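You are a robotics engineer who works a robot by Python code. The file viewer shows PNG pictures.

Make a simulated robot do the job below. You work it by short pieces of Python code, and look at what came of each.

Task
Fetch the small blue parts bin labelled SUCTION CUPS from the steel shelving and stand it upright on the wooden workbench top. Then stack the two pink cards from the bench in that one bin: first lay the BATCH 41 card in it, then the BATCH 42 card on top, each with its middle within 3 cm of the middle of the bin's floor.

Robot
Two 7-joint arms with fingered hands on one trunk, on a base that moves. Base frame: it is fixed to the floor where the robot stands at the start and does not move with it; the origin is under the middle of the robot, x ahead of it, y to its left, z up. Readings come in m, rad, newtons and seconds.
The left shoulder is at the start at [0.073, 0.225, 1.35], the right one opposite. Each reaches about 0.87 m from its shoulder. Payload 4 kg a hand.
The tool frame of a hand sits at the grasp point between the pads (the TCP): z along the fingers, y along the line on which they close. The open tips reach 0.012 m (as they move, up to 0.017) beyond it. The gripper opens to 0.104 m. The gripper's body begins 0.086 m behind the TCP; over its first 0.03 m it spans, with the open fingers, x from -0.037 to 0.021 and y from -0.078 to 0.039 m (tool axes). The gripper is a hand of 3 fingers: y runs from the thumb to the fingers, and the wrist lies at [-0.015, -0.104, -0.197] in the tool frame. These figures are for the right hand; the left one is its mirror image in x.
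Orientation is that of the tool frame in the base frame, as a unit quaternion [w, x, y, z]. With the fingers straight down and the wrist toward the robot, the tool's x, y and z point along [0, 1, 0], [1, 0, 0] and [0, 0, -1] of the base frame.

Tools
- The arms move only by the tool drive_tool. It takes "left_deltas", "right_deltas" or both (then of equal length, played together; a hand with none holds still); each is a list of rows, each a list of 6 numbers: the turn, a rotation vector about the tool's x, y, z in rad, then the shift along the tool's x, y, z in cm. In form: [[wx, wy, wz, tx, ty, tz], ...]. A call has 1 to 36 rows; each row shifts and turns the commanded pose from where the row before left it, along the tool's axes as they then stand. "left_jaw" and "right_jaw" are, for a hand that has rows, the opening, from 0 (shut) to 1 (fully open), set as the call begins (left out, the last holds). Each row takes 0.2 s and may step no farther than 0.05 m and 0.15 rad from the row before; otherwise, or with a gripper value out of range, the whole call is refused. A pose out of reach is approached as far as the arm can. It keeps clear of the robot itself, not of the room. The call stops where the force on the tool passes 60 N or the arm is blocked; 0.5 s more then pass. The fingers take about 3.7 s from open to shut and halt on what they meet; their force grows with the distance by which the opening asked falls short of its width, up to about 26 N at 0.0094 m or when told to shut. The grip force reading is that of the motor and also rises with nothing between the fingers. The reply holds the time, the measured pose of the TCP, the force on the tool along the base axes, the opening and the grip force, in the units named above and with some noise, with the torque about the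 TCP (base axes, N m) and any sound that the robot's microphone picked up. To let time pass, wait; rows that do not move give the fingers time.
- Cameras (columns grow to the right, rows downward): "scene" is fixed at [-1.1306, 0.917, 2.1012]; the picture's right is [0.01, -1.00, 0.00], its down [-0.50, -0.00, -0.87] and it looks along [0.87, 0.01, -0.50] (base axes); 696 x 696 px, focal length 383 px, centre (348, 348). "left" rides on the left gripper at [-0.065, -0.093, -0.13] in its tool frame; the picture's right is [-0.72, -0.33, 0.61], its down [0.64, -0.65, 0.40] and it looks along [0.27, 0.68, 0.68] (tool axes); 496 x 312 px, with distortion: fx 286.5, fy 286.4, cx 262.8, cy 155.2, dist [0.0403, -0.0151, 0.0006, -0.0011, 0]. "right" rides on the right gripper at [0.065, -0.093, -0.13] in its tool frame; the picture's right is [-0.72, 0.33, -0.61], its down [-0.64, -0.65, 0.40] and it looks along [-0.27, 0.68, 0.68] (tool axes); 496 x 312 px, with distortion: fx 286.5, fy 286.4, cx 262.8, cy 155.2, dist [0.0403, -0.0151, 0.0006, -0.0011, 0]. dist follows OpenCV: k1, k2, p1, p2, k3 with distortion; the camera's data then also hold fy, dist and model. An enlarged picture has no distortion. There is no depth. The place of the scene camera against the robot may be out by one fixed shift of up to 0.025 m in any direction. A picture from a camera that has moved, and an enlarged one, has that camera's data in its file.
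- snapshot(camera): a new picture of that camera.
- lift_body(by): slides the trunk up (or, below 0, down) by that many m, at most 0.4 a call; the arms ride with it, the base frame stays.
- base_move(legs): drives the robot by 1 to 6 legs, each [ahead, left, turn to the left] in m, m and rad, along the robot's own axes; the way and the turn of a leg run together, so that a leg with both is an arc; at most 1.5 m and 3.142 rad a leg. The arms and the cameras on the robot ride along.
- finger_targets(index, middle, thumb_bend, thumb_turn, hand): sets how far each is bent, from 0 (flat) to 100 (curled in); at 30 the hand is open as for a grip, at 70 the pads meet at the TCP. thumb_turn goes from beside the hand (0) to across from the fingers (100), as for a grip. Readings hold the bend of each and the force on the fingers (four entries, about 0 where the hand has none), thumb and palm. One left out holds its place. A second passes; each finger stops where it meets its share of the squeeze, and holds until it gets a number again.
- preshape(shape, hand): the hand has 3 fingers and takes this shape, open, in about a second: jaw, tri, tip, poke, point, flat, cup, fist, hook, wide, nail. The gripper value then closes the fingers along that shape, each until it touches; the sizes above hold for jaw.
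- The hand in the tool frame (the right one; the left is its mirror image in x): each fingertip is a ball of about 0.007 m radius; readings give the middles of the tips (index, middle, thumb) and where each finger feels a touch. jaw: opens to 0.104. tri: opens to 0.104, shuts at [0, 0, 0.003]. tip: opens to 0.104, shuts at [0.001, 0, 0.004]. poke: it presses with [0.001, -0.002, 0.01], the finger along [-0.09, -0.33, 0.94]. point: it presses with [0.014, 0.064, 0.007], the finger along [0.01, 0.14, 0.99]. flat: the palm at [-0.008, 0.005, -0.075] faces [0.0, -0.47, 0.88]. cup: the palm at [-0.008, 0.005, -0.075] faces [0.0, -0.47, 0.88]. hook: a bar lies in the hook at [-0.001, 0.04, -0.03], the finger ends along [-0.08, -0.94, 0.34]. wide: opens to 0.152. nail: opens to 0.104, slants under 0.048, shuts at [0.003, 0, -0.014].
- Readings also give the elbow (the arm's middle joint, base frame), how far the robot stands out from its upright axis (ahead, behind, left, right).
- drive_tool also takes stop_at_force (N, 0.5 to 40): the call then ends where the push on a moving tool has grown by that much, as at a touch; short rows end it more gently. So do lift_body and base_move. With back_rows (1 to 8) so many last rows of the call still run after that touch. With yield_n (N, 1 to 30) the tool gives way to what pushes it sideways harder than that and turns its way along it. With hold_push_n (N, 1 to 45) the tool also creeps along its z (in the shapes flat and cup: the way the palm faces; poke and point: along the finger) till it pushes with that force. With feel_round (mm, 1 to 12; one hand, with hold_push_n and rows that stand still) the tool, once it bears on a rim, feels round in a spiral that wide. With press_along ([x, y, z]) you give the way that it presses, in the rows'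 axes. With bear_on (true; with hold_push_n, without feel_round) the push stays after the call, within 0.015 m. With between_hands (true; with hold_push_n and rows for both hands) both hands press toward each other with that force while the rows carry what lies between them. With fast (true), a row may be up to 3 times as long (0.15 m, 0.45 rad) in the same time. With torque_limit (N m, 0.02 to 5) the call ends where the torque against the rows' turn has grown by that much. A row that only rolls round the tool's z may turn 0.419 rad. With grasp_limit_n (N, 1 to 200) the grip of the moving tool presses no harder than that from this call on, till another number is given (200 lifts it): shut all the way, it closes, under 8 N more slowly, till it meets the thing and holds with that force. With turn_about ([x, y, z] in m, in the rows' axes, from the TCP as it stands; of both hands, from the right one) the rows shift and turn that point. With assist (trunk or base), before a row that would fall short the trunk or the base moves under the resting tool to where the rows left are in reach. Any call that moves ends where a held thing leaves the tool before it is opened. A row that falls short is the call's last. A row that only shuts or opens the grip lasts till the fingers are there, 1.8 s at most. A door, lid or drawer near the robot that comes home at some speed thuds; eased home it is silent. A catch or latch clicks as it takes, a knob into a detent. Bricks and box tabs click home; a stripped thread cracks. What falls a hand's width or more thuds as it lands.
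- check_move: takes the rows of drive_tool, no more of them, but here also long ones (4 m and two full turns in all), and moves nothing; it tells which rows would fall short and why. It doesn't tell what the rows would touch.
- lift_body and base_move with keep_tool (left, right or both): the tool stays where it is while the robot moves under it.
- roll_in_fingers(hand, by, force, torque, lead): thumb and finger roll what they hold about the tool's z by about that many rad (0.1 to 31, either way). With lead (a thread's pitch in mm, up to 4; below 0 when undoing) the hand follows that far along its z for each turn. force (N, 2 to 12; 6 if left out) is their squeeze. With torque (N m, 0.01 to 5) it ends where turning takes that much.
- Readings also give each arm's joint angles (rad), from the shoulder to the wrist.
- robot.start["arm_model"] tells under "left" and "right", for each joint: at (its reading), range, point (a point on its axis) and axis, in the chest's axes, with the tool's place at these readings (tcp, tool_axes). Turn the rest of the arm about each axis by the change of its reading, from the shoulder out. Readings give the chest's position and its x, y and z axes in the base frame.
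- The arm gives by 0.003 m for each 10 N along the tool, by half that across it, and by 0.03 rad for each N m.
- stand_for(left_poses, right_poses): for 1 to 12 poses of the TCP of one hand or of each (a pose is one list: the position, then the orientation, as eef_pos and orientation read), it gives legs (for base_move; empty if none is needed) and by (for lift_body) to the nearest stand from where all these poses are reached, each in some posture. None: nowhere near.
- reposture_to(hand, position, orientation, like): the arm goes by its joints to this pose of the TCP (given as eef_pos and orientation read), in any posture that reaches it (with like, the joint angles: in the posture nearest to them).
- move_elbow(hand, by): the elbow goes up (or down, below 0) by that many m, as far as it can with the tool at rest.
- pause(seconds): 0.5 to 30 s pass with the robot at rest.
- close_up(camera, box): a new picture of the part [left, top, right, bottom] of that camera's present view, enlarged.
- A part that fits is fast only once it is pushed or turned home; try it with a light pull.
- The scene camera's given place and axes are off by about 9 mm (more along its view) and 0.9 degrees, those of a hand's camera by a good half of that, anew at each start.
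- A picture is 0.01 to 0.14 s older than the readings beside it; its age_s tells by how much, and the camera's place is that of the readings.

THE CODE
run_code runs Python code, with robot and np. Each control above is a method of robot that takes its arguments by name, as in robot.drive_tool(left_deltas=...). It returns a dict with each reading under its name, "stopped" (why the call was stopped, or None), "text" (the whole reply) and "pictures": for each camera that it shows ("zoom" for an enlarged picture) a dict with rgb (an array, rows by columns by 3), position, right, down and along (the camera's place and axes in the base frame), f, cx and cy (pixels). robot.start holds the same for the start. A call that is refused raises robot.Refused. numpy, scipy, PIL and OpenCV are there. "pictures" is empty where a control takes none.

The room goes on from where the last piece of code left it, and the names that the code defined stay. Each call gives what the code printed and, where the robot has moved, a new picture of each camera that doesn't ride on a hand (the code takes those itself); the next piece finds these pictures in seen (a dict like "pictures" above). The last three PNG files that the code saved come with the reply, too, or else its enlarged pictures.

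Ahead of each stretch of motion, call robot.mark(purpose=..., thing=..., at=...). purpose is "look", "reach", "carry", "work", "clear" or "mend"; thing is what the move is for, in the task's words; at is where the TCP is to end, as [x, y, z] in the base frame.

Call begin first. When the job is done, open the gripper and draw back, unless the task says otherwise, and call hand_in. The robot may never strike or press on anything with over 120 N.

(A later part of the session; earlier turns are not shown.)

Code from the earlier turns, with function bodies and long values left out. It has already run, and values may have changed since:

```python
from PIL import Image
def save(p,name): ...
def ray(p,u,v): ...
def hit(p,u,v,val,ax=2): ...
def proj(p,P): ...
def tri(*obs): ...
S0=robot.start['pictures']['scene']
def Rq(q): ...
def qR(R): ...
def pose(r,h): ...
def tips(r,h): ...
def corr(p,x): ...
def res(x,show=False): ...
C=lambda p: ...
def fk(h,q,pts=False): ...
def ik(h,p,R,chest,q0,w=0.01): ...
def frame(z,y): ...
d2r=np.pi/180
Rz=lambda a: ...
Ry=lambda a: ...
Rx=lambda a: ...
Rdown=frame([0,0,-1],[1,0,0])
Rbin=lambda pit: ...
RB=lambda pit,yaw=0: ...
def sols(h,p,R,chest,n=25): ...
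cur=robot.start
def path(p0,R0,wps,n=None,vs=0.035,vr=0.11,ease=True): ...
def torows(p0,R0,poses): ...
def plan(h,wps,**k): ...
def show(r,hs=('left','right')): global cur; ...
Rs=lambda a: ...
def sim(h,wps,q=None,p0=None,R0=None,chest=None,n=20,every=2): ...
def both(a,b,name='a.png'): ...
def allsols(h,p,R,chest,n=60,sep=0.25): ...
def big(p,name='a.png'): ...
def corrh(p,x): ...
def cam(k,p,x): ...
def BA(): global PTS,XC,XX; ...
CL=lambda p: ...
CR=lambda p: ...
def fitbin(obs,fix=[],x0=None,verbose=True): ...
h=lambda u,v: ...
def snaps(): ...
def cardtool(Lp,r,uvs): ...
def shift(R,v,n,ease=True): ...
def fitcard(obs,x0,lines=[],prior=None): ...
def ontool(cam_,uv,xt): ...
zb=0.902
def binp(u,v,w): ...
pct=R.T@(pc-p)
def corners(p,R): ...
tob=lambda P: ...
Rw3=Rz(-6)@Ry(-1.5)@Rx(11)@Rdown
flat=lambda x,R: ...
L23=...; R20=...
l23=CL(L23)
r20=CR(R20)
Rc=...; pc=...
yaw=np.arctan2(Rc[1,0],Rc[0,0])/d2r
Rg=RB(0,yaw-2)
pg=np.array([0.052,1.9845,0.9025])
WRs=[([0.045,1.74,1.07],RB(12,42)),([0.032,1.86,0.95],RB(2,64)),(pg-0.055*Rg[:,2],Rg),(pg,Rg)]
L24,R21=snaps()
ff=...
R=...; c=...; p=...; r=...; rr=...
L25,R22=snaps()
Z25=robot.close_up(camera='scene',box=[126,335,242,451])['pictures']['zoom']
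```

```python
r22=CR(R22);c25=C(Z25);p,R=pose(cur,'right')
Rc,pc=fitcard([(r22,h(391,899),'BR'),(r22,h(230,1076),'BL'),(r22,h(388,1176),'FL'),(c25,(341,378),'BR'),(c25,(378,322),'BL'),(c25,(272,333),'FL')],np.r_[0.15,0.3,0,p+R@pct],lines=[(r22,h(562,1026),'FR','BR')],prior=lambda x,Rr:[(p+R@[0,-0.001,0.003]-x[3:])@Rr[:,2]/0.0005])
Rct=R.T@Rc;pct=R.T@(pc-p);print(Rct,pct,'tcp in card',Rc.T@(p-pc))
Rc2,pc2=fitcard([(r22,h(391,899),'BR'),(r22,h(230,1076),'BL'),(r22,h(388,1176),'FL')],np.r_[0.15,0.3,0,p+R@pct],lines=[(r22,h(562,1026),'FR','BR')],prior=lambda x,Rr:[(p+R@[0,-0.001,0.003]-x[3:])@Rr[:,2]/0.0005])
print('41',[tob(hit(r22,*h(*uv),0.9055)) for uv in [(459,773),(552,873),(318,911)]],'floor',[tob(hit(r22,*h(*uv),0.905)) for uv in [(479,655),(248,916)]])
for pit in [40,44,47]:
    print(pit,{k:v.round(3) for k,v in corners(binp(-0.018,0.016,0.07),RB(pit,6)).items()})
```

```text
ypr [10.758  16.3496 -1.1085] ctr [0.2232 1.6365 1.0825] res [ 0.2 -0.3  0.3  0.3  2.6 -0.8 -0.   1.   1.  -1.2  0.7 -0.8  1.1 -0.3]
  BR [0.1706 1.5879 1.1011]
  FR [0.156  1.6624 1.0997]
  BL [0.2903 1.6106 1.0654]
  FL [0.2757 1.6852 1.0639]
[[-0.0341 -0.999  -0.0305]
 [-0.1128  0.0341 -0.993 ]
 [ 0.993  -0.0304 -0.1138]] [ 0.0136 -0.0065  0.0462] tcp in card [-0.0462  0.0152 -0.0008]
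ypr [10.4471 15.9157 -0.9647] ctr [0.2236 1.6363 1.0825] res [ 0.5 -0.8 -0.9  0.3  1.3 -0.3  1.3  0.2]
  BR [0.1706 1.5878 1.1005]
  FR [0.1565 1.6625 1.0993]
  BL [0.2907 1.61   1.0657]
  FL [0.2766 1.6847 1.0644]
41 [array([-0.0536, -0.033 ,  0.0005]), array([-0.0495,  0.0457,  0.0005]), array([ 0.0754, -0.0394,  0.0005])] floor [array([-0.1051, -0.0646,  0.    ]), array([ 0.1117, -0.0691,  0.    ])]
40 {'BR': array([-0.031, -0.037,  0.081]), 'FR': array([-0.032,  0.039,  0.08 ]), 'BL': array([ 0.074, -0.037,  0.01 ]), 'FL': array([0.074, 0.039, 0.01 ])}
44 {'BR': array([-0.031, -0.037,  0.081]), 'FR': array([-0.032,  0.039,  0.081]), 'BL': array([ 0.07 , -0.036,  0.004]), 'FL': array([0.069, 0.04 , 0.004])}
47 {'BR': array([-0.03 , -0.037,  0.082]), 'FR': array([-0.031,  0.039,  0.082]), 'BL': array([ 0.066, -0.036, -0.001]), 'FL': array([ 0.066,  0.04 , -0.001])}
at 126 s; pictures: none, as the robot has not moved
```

```python
Y=4.5;V=0.017
Rin=RB(43,Y);pin=binp(-0.0185,V,0.066);print(corners(pin,Rin))
robot.mark(purpose='carry',thing='BATCH 42 card',at=[float(x) for x in pin])
r=show(robot.drive_tool(right_deltas=plan('right',[(binp(-0.035,V,0.148),RB(34,6)),(pin,Rin)],vs=0.014,vr=0.07)),['right'])
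p,R=pose(cur,'right');print(corners(p,R))
R23=robot.snapshot(camera='right')['pictures']['right']
w1=(binp(-0.016,V,0.061),RB(52,Y))
pp=path(p,R,[w1],n=6,ease=False)+path(*w1,[(binp(-0.0265,V,0.040),RB(65,Y)),(binp(-0.035,V,0.026),RB(74,Y)),(binp(-0.046,V,0.023),RB(76,Y))],vs=0.006,vr=0.06)
rr=torows(p,R,pp);c=robot.check_move(right_deltas=rr)['text'];print(len(rr),c)
if 'every row' in c and r['stopped'] is None:
    r=show(robot.drive_tool(right_deltas=rr,right_jaw=0.35),['right']);print([tob(t) for t in tips(cur,'right')])
R24=robot.snapshot(camera='right')['pictures']['right'];both(R23,R24)
Z26=robot.close_up(camera='scene',box=[126,345,242,461])['pictures']['zoom'];save(Z26,'b.png')
```

```text
{'BR': array([-0.0328, -0.0359,  0.0772]), 'FR': array([-0.0316,  0.0401,  0.0768]), 'BL': array([ 0.0693, -0.0378,  0.0016]), 'FL': array([0.0705, 0.0382, 0.0013])}
right rows 12 max step 1.32 turn 0.054
t 128.4 stopped None base [-0.3773, 1.7611, 0.008] chest [-0.3713, 1.761, 1.35]
right [0.2155 1.6346 0.9707] z [ 0.73   0.058 -0.681] y [-0.679 -0.056 -0.732] F [-0.1, 0.4, 0.6] M [-0.02, -0.04, -0.02] w 0.0 gf 5.8 ff [4.7, 2.3, 0.1, 0.1, 6.9, 0.0] q [1.682, 0.688, -2.168, 1.681, 1.511, -0.663, -1.866] elbow [0.0242, 1.4547, 1.4168]
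  > right_touch: [[0.007, -0.001, 0.0048], [-0.0119, -0.0002, 0.0037], [-0.0003, -0.0032, 0.0041]]
  > right joints allow a turn about the tool's z of: [2.967, -2.618]
{'BR': array([-0.0334, -0.039 ,  0.0769]), 'FR': array([-0.0324,  0.037 ,  0.0765]), 'BL': array([ 0.0687, -0.0408,  0.0015]), 'FL': array([0.0697, 0.0352, 0.0011])}
17 every row is in reach
right fingertips at the last pose, as now bent (base frame): [[0.186, 1.629, 0.923], [0.183, 1.645, 0.923], [0.197, 1.635, 0.928]]
t 132.3 stopped None base [-0.3773, 1.7611, 0.008] chest [-0.3712, 1.761, 1.3509]
right [0.1891 1.6347 0.9288] z [ 0.238  0.017 -0.971] y [-0.968 -0.073 -0.239] F [1.0, 0.0, -0.5] M [0.03, 0.0, -0.04] w 0.0378 gf 0.0 ff [0.0, 0.9, 0.1, 0.0, 0.0, 0.1] q [1.449, 0.517, -1.957, 1.108, 2.154, -1.246, -2.559] elbow [0.034, 1.4861, 1.3325]
  > right_touch: [-, [-0.0113, 0.0588, -0.0355], -]
  > right joints allow a turn about the tool's z of: [2.618, -1.047]
[array([-0.069 ,  0.0128,  0.014 ]), array([-0.0678,  0.0305,  0.0141]), array([-0.0186,  0.0152,  0.0269])]
at 132 s; pictures: scene, a.png, b.png
```

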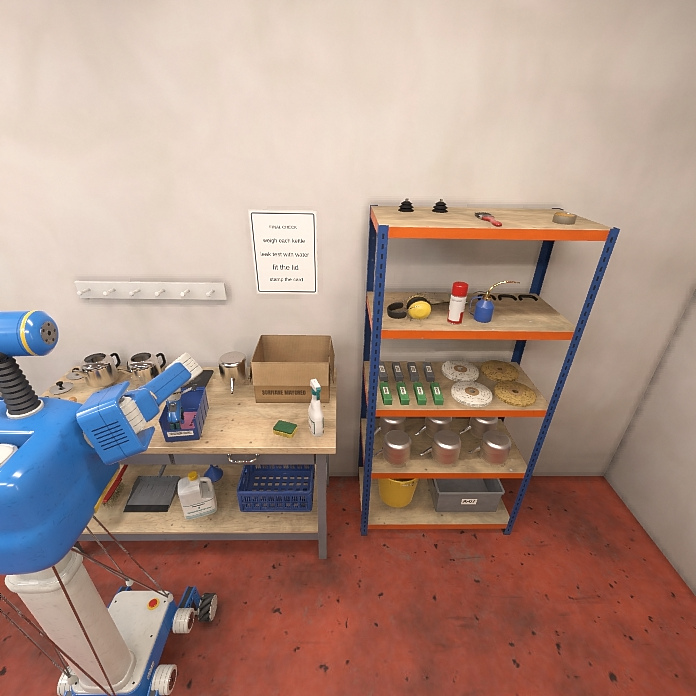

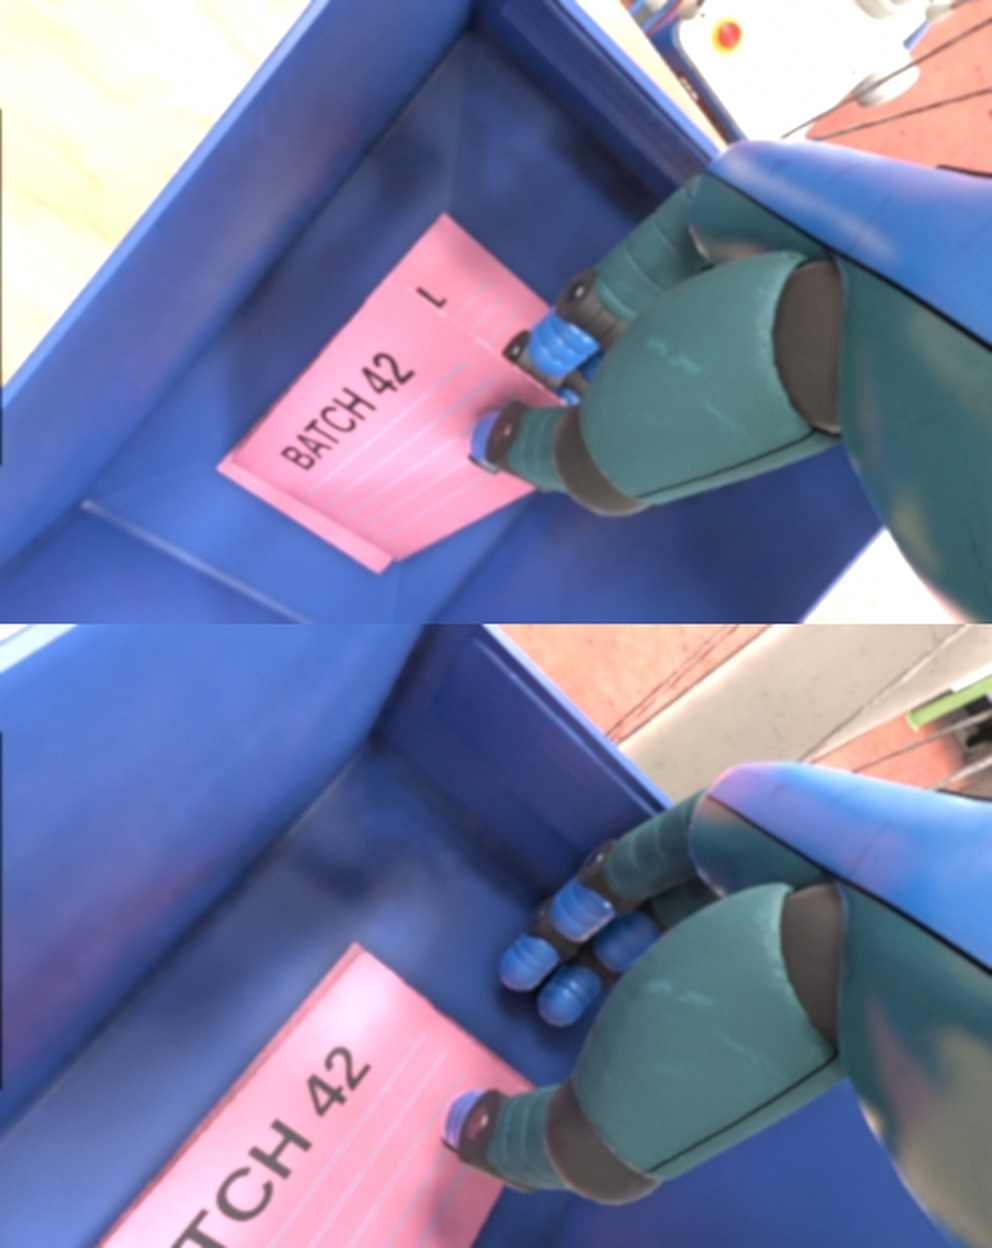

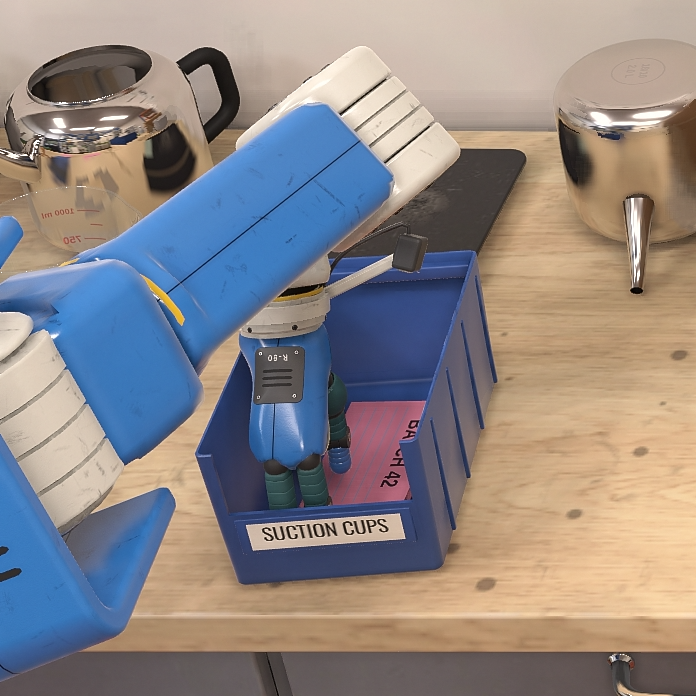

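```python
robot.mark(purpose='clear',thing='BATCH 42 card',at=[0.10,1.64,1.12])
rr=plan('right',[(binp(-0.036,0.015,0.04),RB(75,Y)),(binp(-0.034,0.014,0.085),RB(70,6)),(binp(-0.05,0.014,0.165),RB(52,9)),([0.10,1.64,1.12],RB(24,18))],n=16)
c=robot.check_move(right_deltas=rr)['text'];print(c)
if 'every row' in c:
    r=show(robot.drive_tool(right_deltas=rr))
R25=robot.snapshot(camera='right')['pictures']['right'];big(R25)
Z27=robot.close_up(camera='scene',box=[126,345,242,461])['pictures']['zoom'];save(Z27,'b.png')
u,v=proj(CR(R25),binp(0.012,0,0));RZ=robot.close_up(camera='right',box=[int(max(u-95,0)),int(v-60),int(max(u-95,0))+190,int(v+60)])['pictures']['zoom'];big(RZ,'c.png')
```

```text
right rows 16 max step 2.39 turn 0.073
every row is in reach
right fingertips at the last pose, as now bent (base frame): [[0.095, 1.632, 1.095], [0.09, 1.648, 1.095], [0.112, 1.644, 1.142]]
t 135.9 stopped None base [-0.3773, 1.7611, 0.008] chest [-0.3715, 1.7599, 1.3502]
left [0.0002 2.1516 1.0826] z [-0.003  0.006 -1.   ] y [ 1.     0.003 -0.003] F [0.4, -0.5, -0.4] M [-0.01, 0.0, 0.02] w 0.1513 gf 0.0 ff [0.0, 0.0, 0.1, 0.1, 0.0, 0.0] q [0.757, 2.128, -1.372, 2.463, 0.628, -0.461, 1.288] elbow [-0.3285, 2.2731, 1.4916]
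right [0.1001 1.641  1.1216] z [ 0.871  0.28  -0.403] y [-0.384 -0.125 -0.915] F [0.6, -0.1, 0.2] M [0.03, 0.0, -0.01] w 0.0383 gf 0.0 ff [0.0, 0.1, 0.0, 0.0, 0.1, 0.0] q [1.878, 1.105, -2.103, 2.477, 0.785, -0.906, -1.391] elbow [-0.0446, 1.3581, 1.4951]
  > right joints allow a turn about the tool's z of: [3.491, -1.92]
at 136 s; pictures: scene, a.png, b.png, c.png
```

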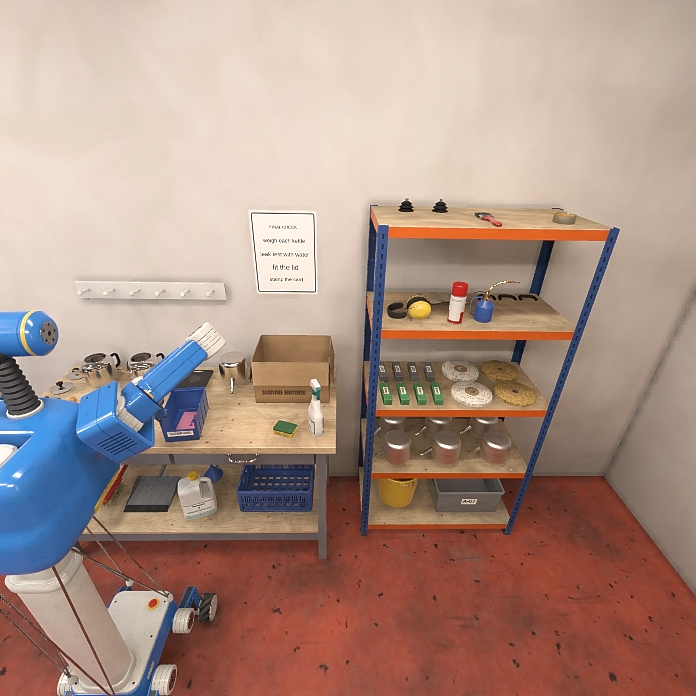

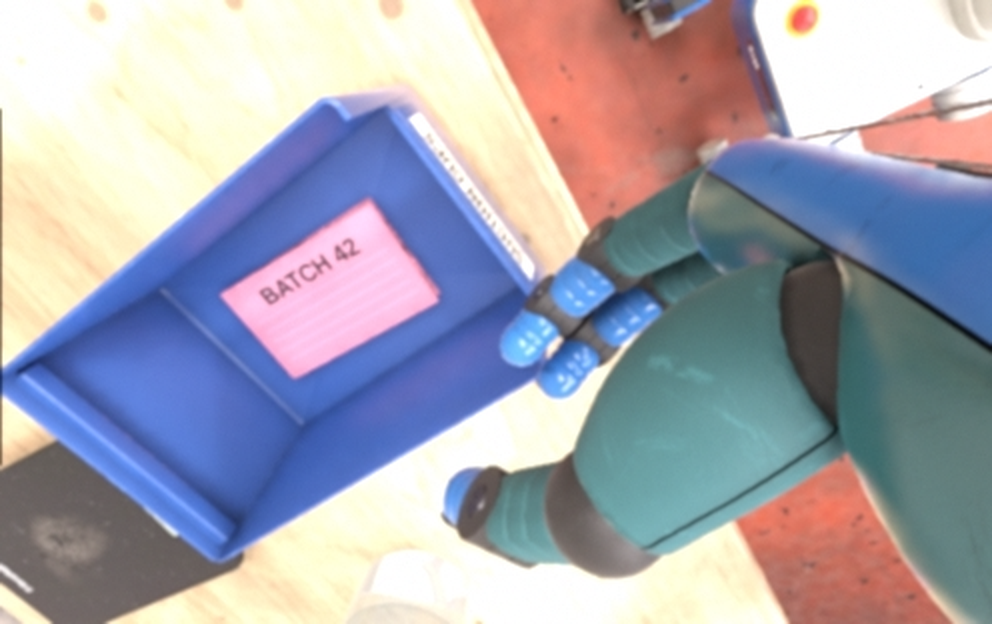

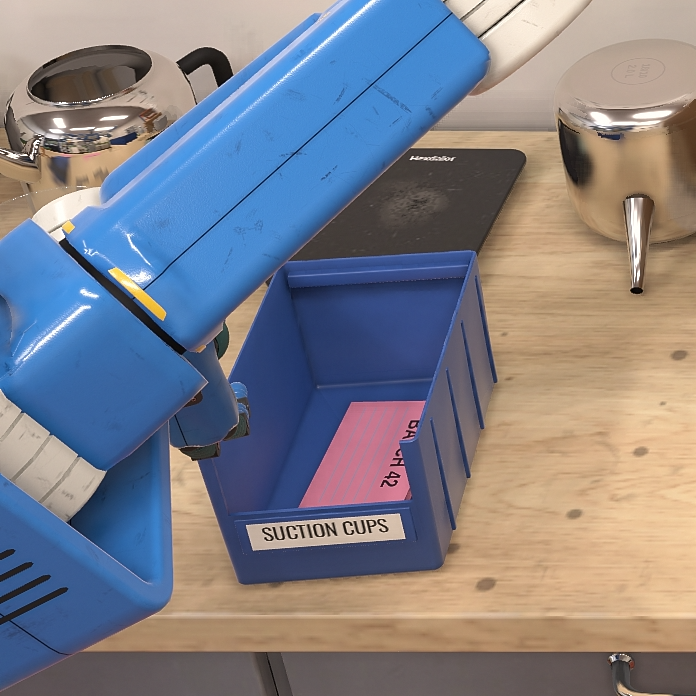

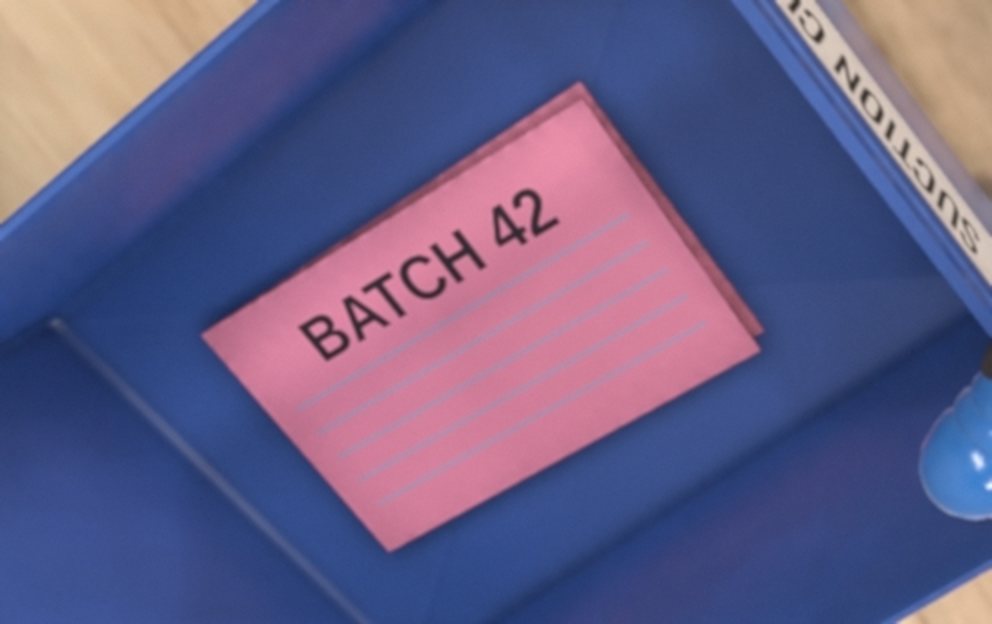

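```python
rz=CR(RZ);r25=CR(R25);c27=C(Z27)
Rc,pc=fitcard([(rz,h(583,97),'BR'),(rz,h(762,350),'FR'),(rz,h(389,553),'FL'),(rz,h(200,333),'BL'),(c27,(352,402),'FL')],[0.05,0,0,0.25,1.63,0.906]);print('42',tob(pc))
P42=np.array([tob(hit(rz,*h(*uv),0.906)) for uv in [(583,97),(762,350),(389,553),(200,333)]]);print(P42,P42.mean(0))
print('41 rear',[tob(hit(rz,*h(*uv),0.9055)) for uv in [(579,80),(765,330)]])
print('floor',[tob(hit(r25,*h(*uv),0.905)) for uv in [(160,287),(303,425),(388,106)]])
print('top',[tob(hit(r25,*h(*uv),1.027)) for uv in [(322,96),(220,562)]],[tob(hit(c27,u,v,1.027)) for u,v in [(418,440),(477,250)]])
S1=robot.snapshot(camera='scene')['pictures']['scene']
Image.fromarray(np.concatenate([S0['rgb'][180:570],S1['rgb'][180:570]],0)).resize((1044,1170),Image.LANCZOS).save('a.png')
```

```text
ypr [ 2.5024 -0.1719 -0.5465] ctr [0.2526 1.6287 0.9124] res [ 0.2  0.9 -0.6 -0.8  0.4 -2.3  0.8  0.4 -0.7 -2.8]
  BR [0.1908 1.588  0.9126]
  FR [0.1875 1.6639 0.9118]
  BL [0.3177 1.5935 0.9129]
  FL [0.3144 1.6694 0.9122]
42 [0.0166 0.0029 0.0074]
[[-0.0476 -0.029   0.001 ]
 [-0.0402  0.0488  0.001 ]
 [ 0.0899  0.037   0.001 ]
 [ 0.0819 -0.0414  0.001 ]] [0.021  0.0038 0.001 ]
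41 rear [array([-0.0495, -0.0327,  0.0005]), array([-0.0444,  0.045 ,  0.0005])]
floor [array([ 0.1128, -0.0689,  0.    ]), array([0.1153, 0.0704, 0.    ]), array([-0.0961, -0.0657,  0.    ])]
top [array([-0.1137, -0.0737,  0.122 ]), array([0.1175, 0.0753, 0.122 ])] [array([-0.1182, -0.0748,  0.122 ]), array([ 0.1142, -0.0746,  0.122 ])]
at 136 s; pictures: a.png
```

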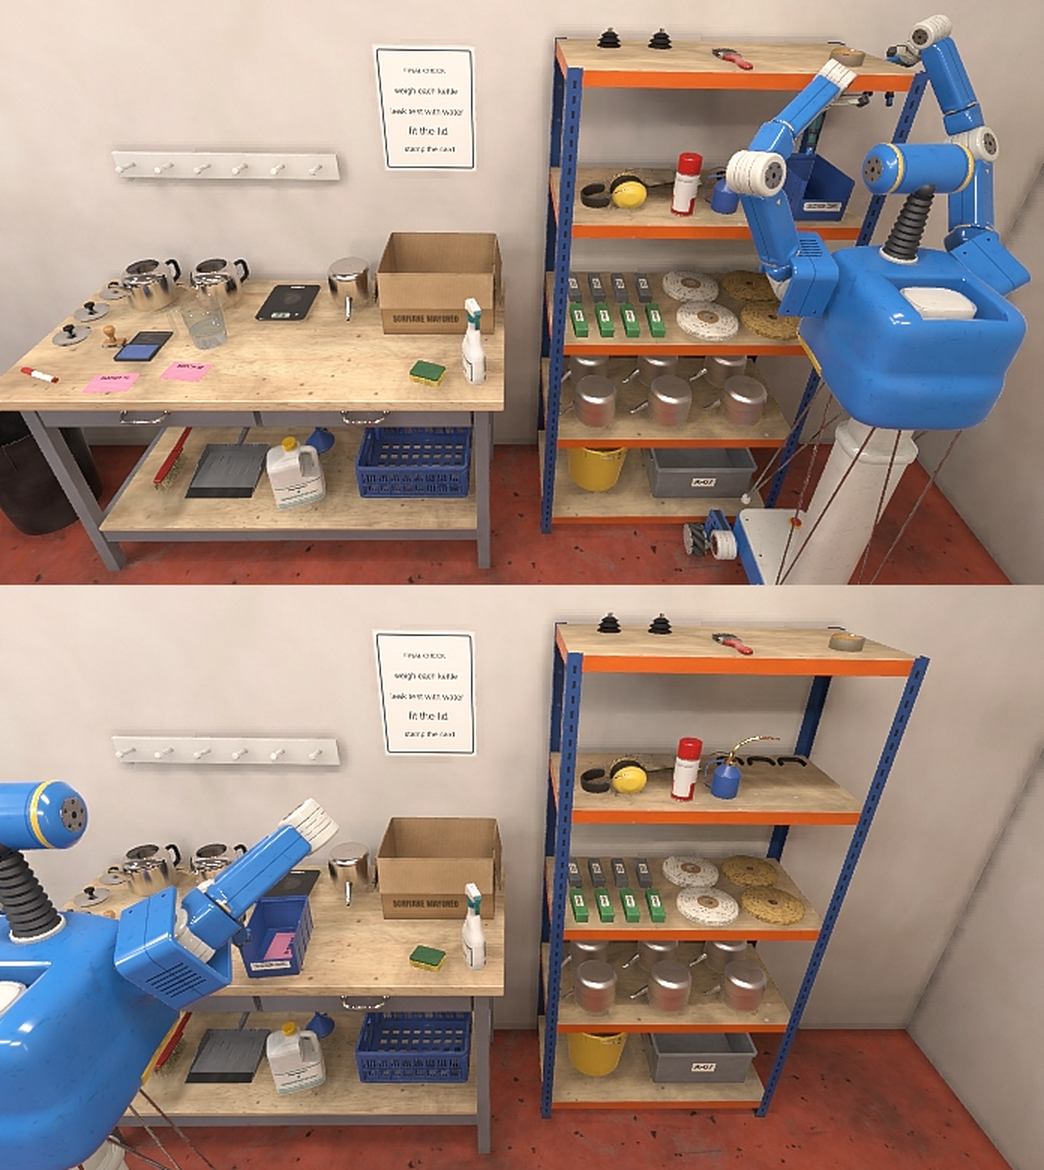

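```python
robot.mark(purpose='clear',thing='BATCH 42 card',at=[0.11,1.66,1.25])
rr=plan('right',[([0.11,1.66,1.25],RB(24,18))],n=11)
c=robot.check_move(right_deltas=rr)['text'];print(c)
if 'every row' in c:
    r=show(robot.drive_tool(right_deltas=rr,right_jaw=1.0))
R26=robot.snapshot(camera='right')['pictures']['right'];big(R26)
Z28=robot.close_up(camera='scene',box=[126,345,242,461])['pictures']['zoom'];save(Z28,'b.png')
```

```text
right rows 11 max step 1.41 turn 0.001
every row is in reach
right fingertips at the last pose, as now bent (base frame): [[0.105, 1.651, 1.223], [0.1, 1.667, 1.223], [0.122, 1.663, 1.27]]
t 138.4 stopped None base [-0.3773, 1.7611, 0.008] chest [-0.3718, 1.76, 1.3501]
left [0.0001 2.1516 1.0826] z [-0.003  0.006 -1.   ] y [ 1.     0.003 -0.003] F [0.0, 0.0, -0.5] M [0.01, -0.02, 0.0] w 0.1513 gf 0.0 ff [0.1, 0.0, 0.0, 0.1, 0.1, 0.0] q [0.757, 2.128, -1.372, 2.463, 0.628, -0.461, 1.288] elbow [-0.3285, 2.2731, 1.4916]
right [0.1093 1.6584 1.2478] z [ 0.867  0.288 -0.408] y [-0.386 -0.131 -0.913] F [0.0, 0.4, -0.9] M [0.03, 0.02, -0.01] w 0.103 gf 0.1 ff [0.0, 0.0, 0.1, 0.1, 0.0, 0.0] q [2.238, 1.222, -2.007, 2.445, 1.389, -0.888, -1.742] elbow [-0.1059, 1.3533, 1.5704]
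  > right joints allow a turn about the tool's z of: [1.396, -1.571]
at 138 s; pictures: scene, a.png, b.png
```

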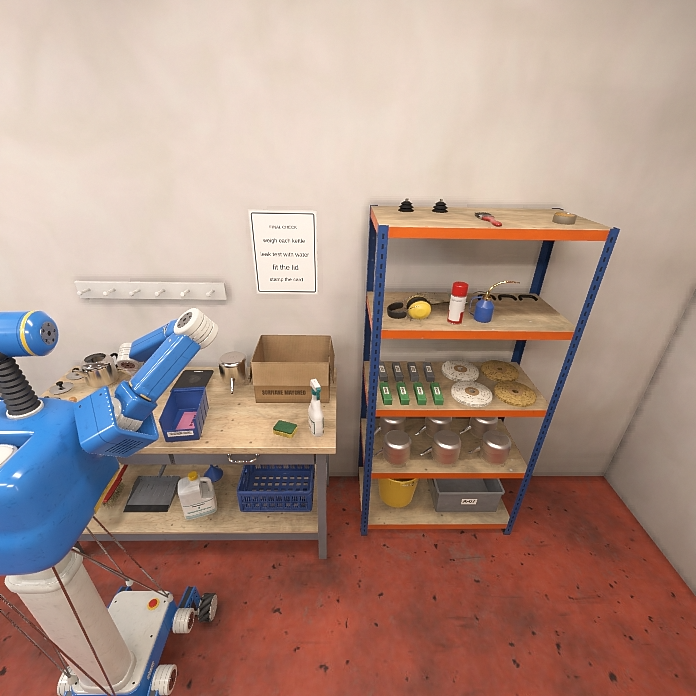

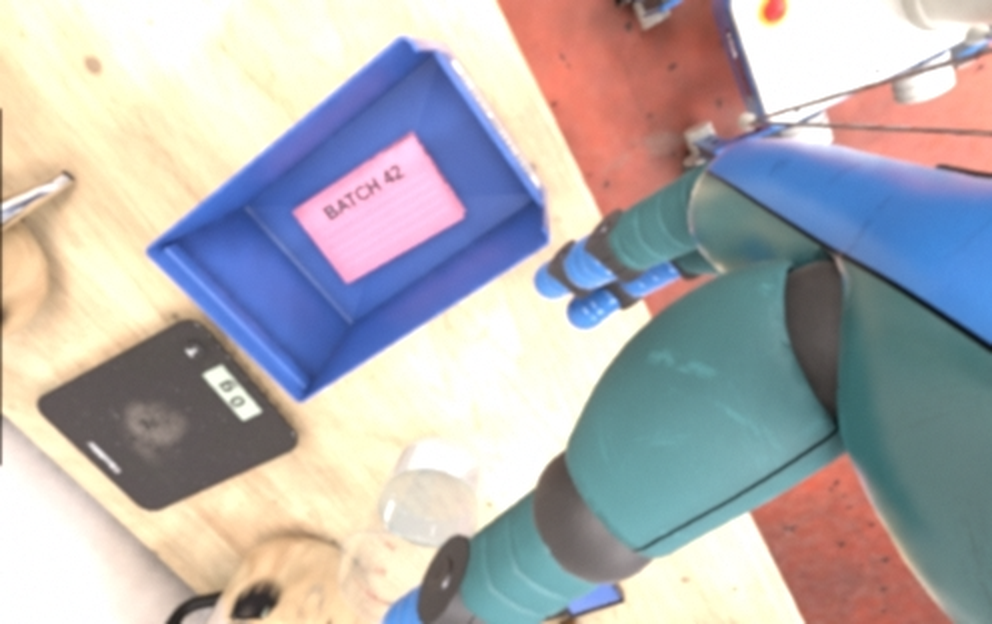

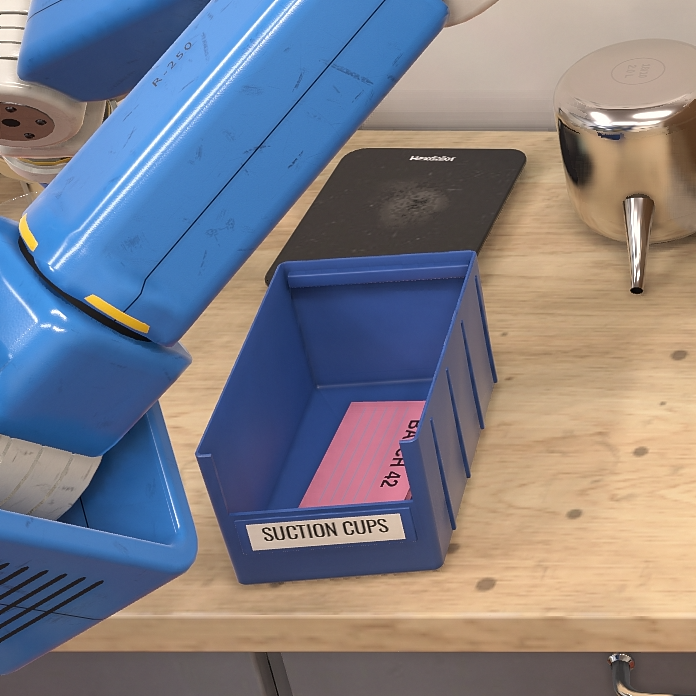

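Request:
hand_in()

```text
Handed in.
```

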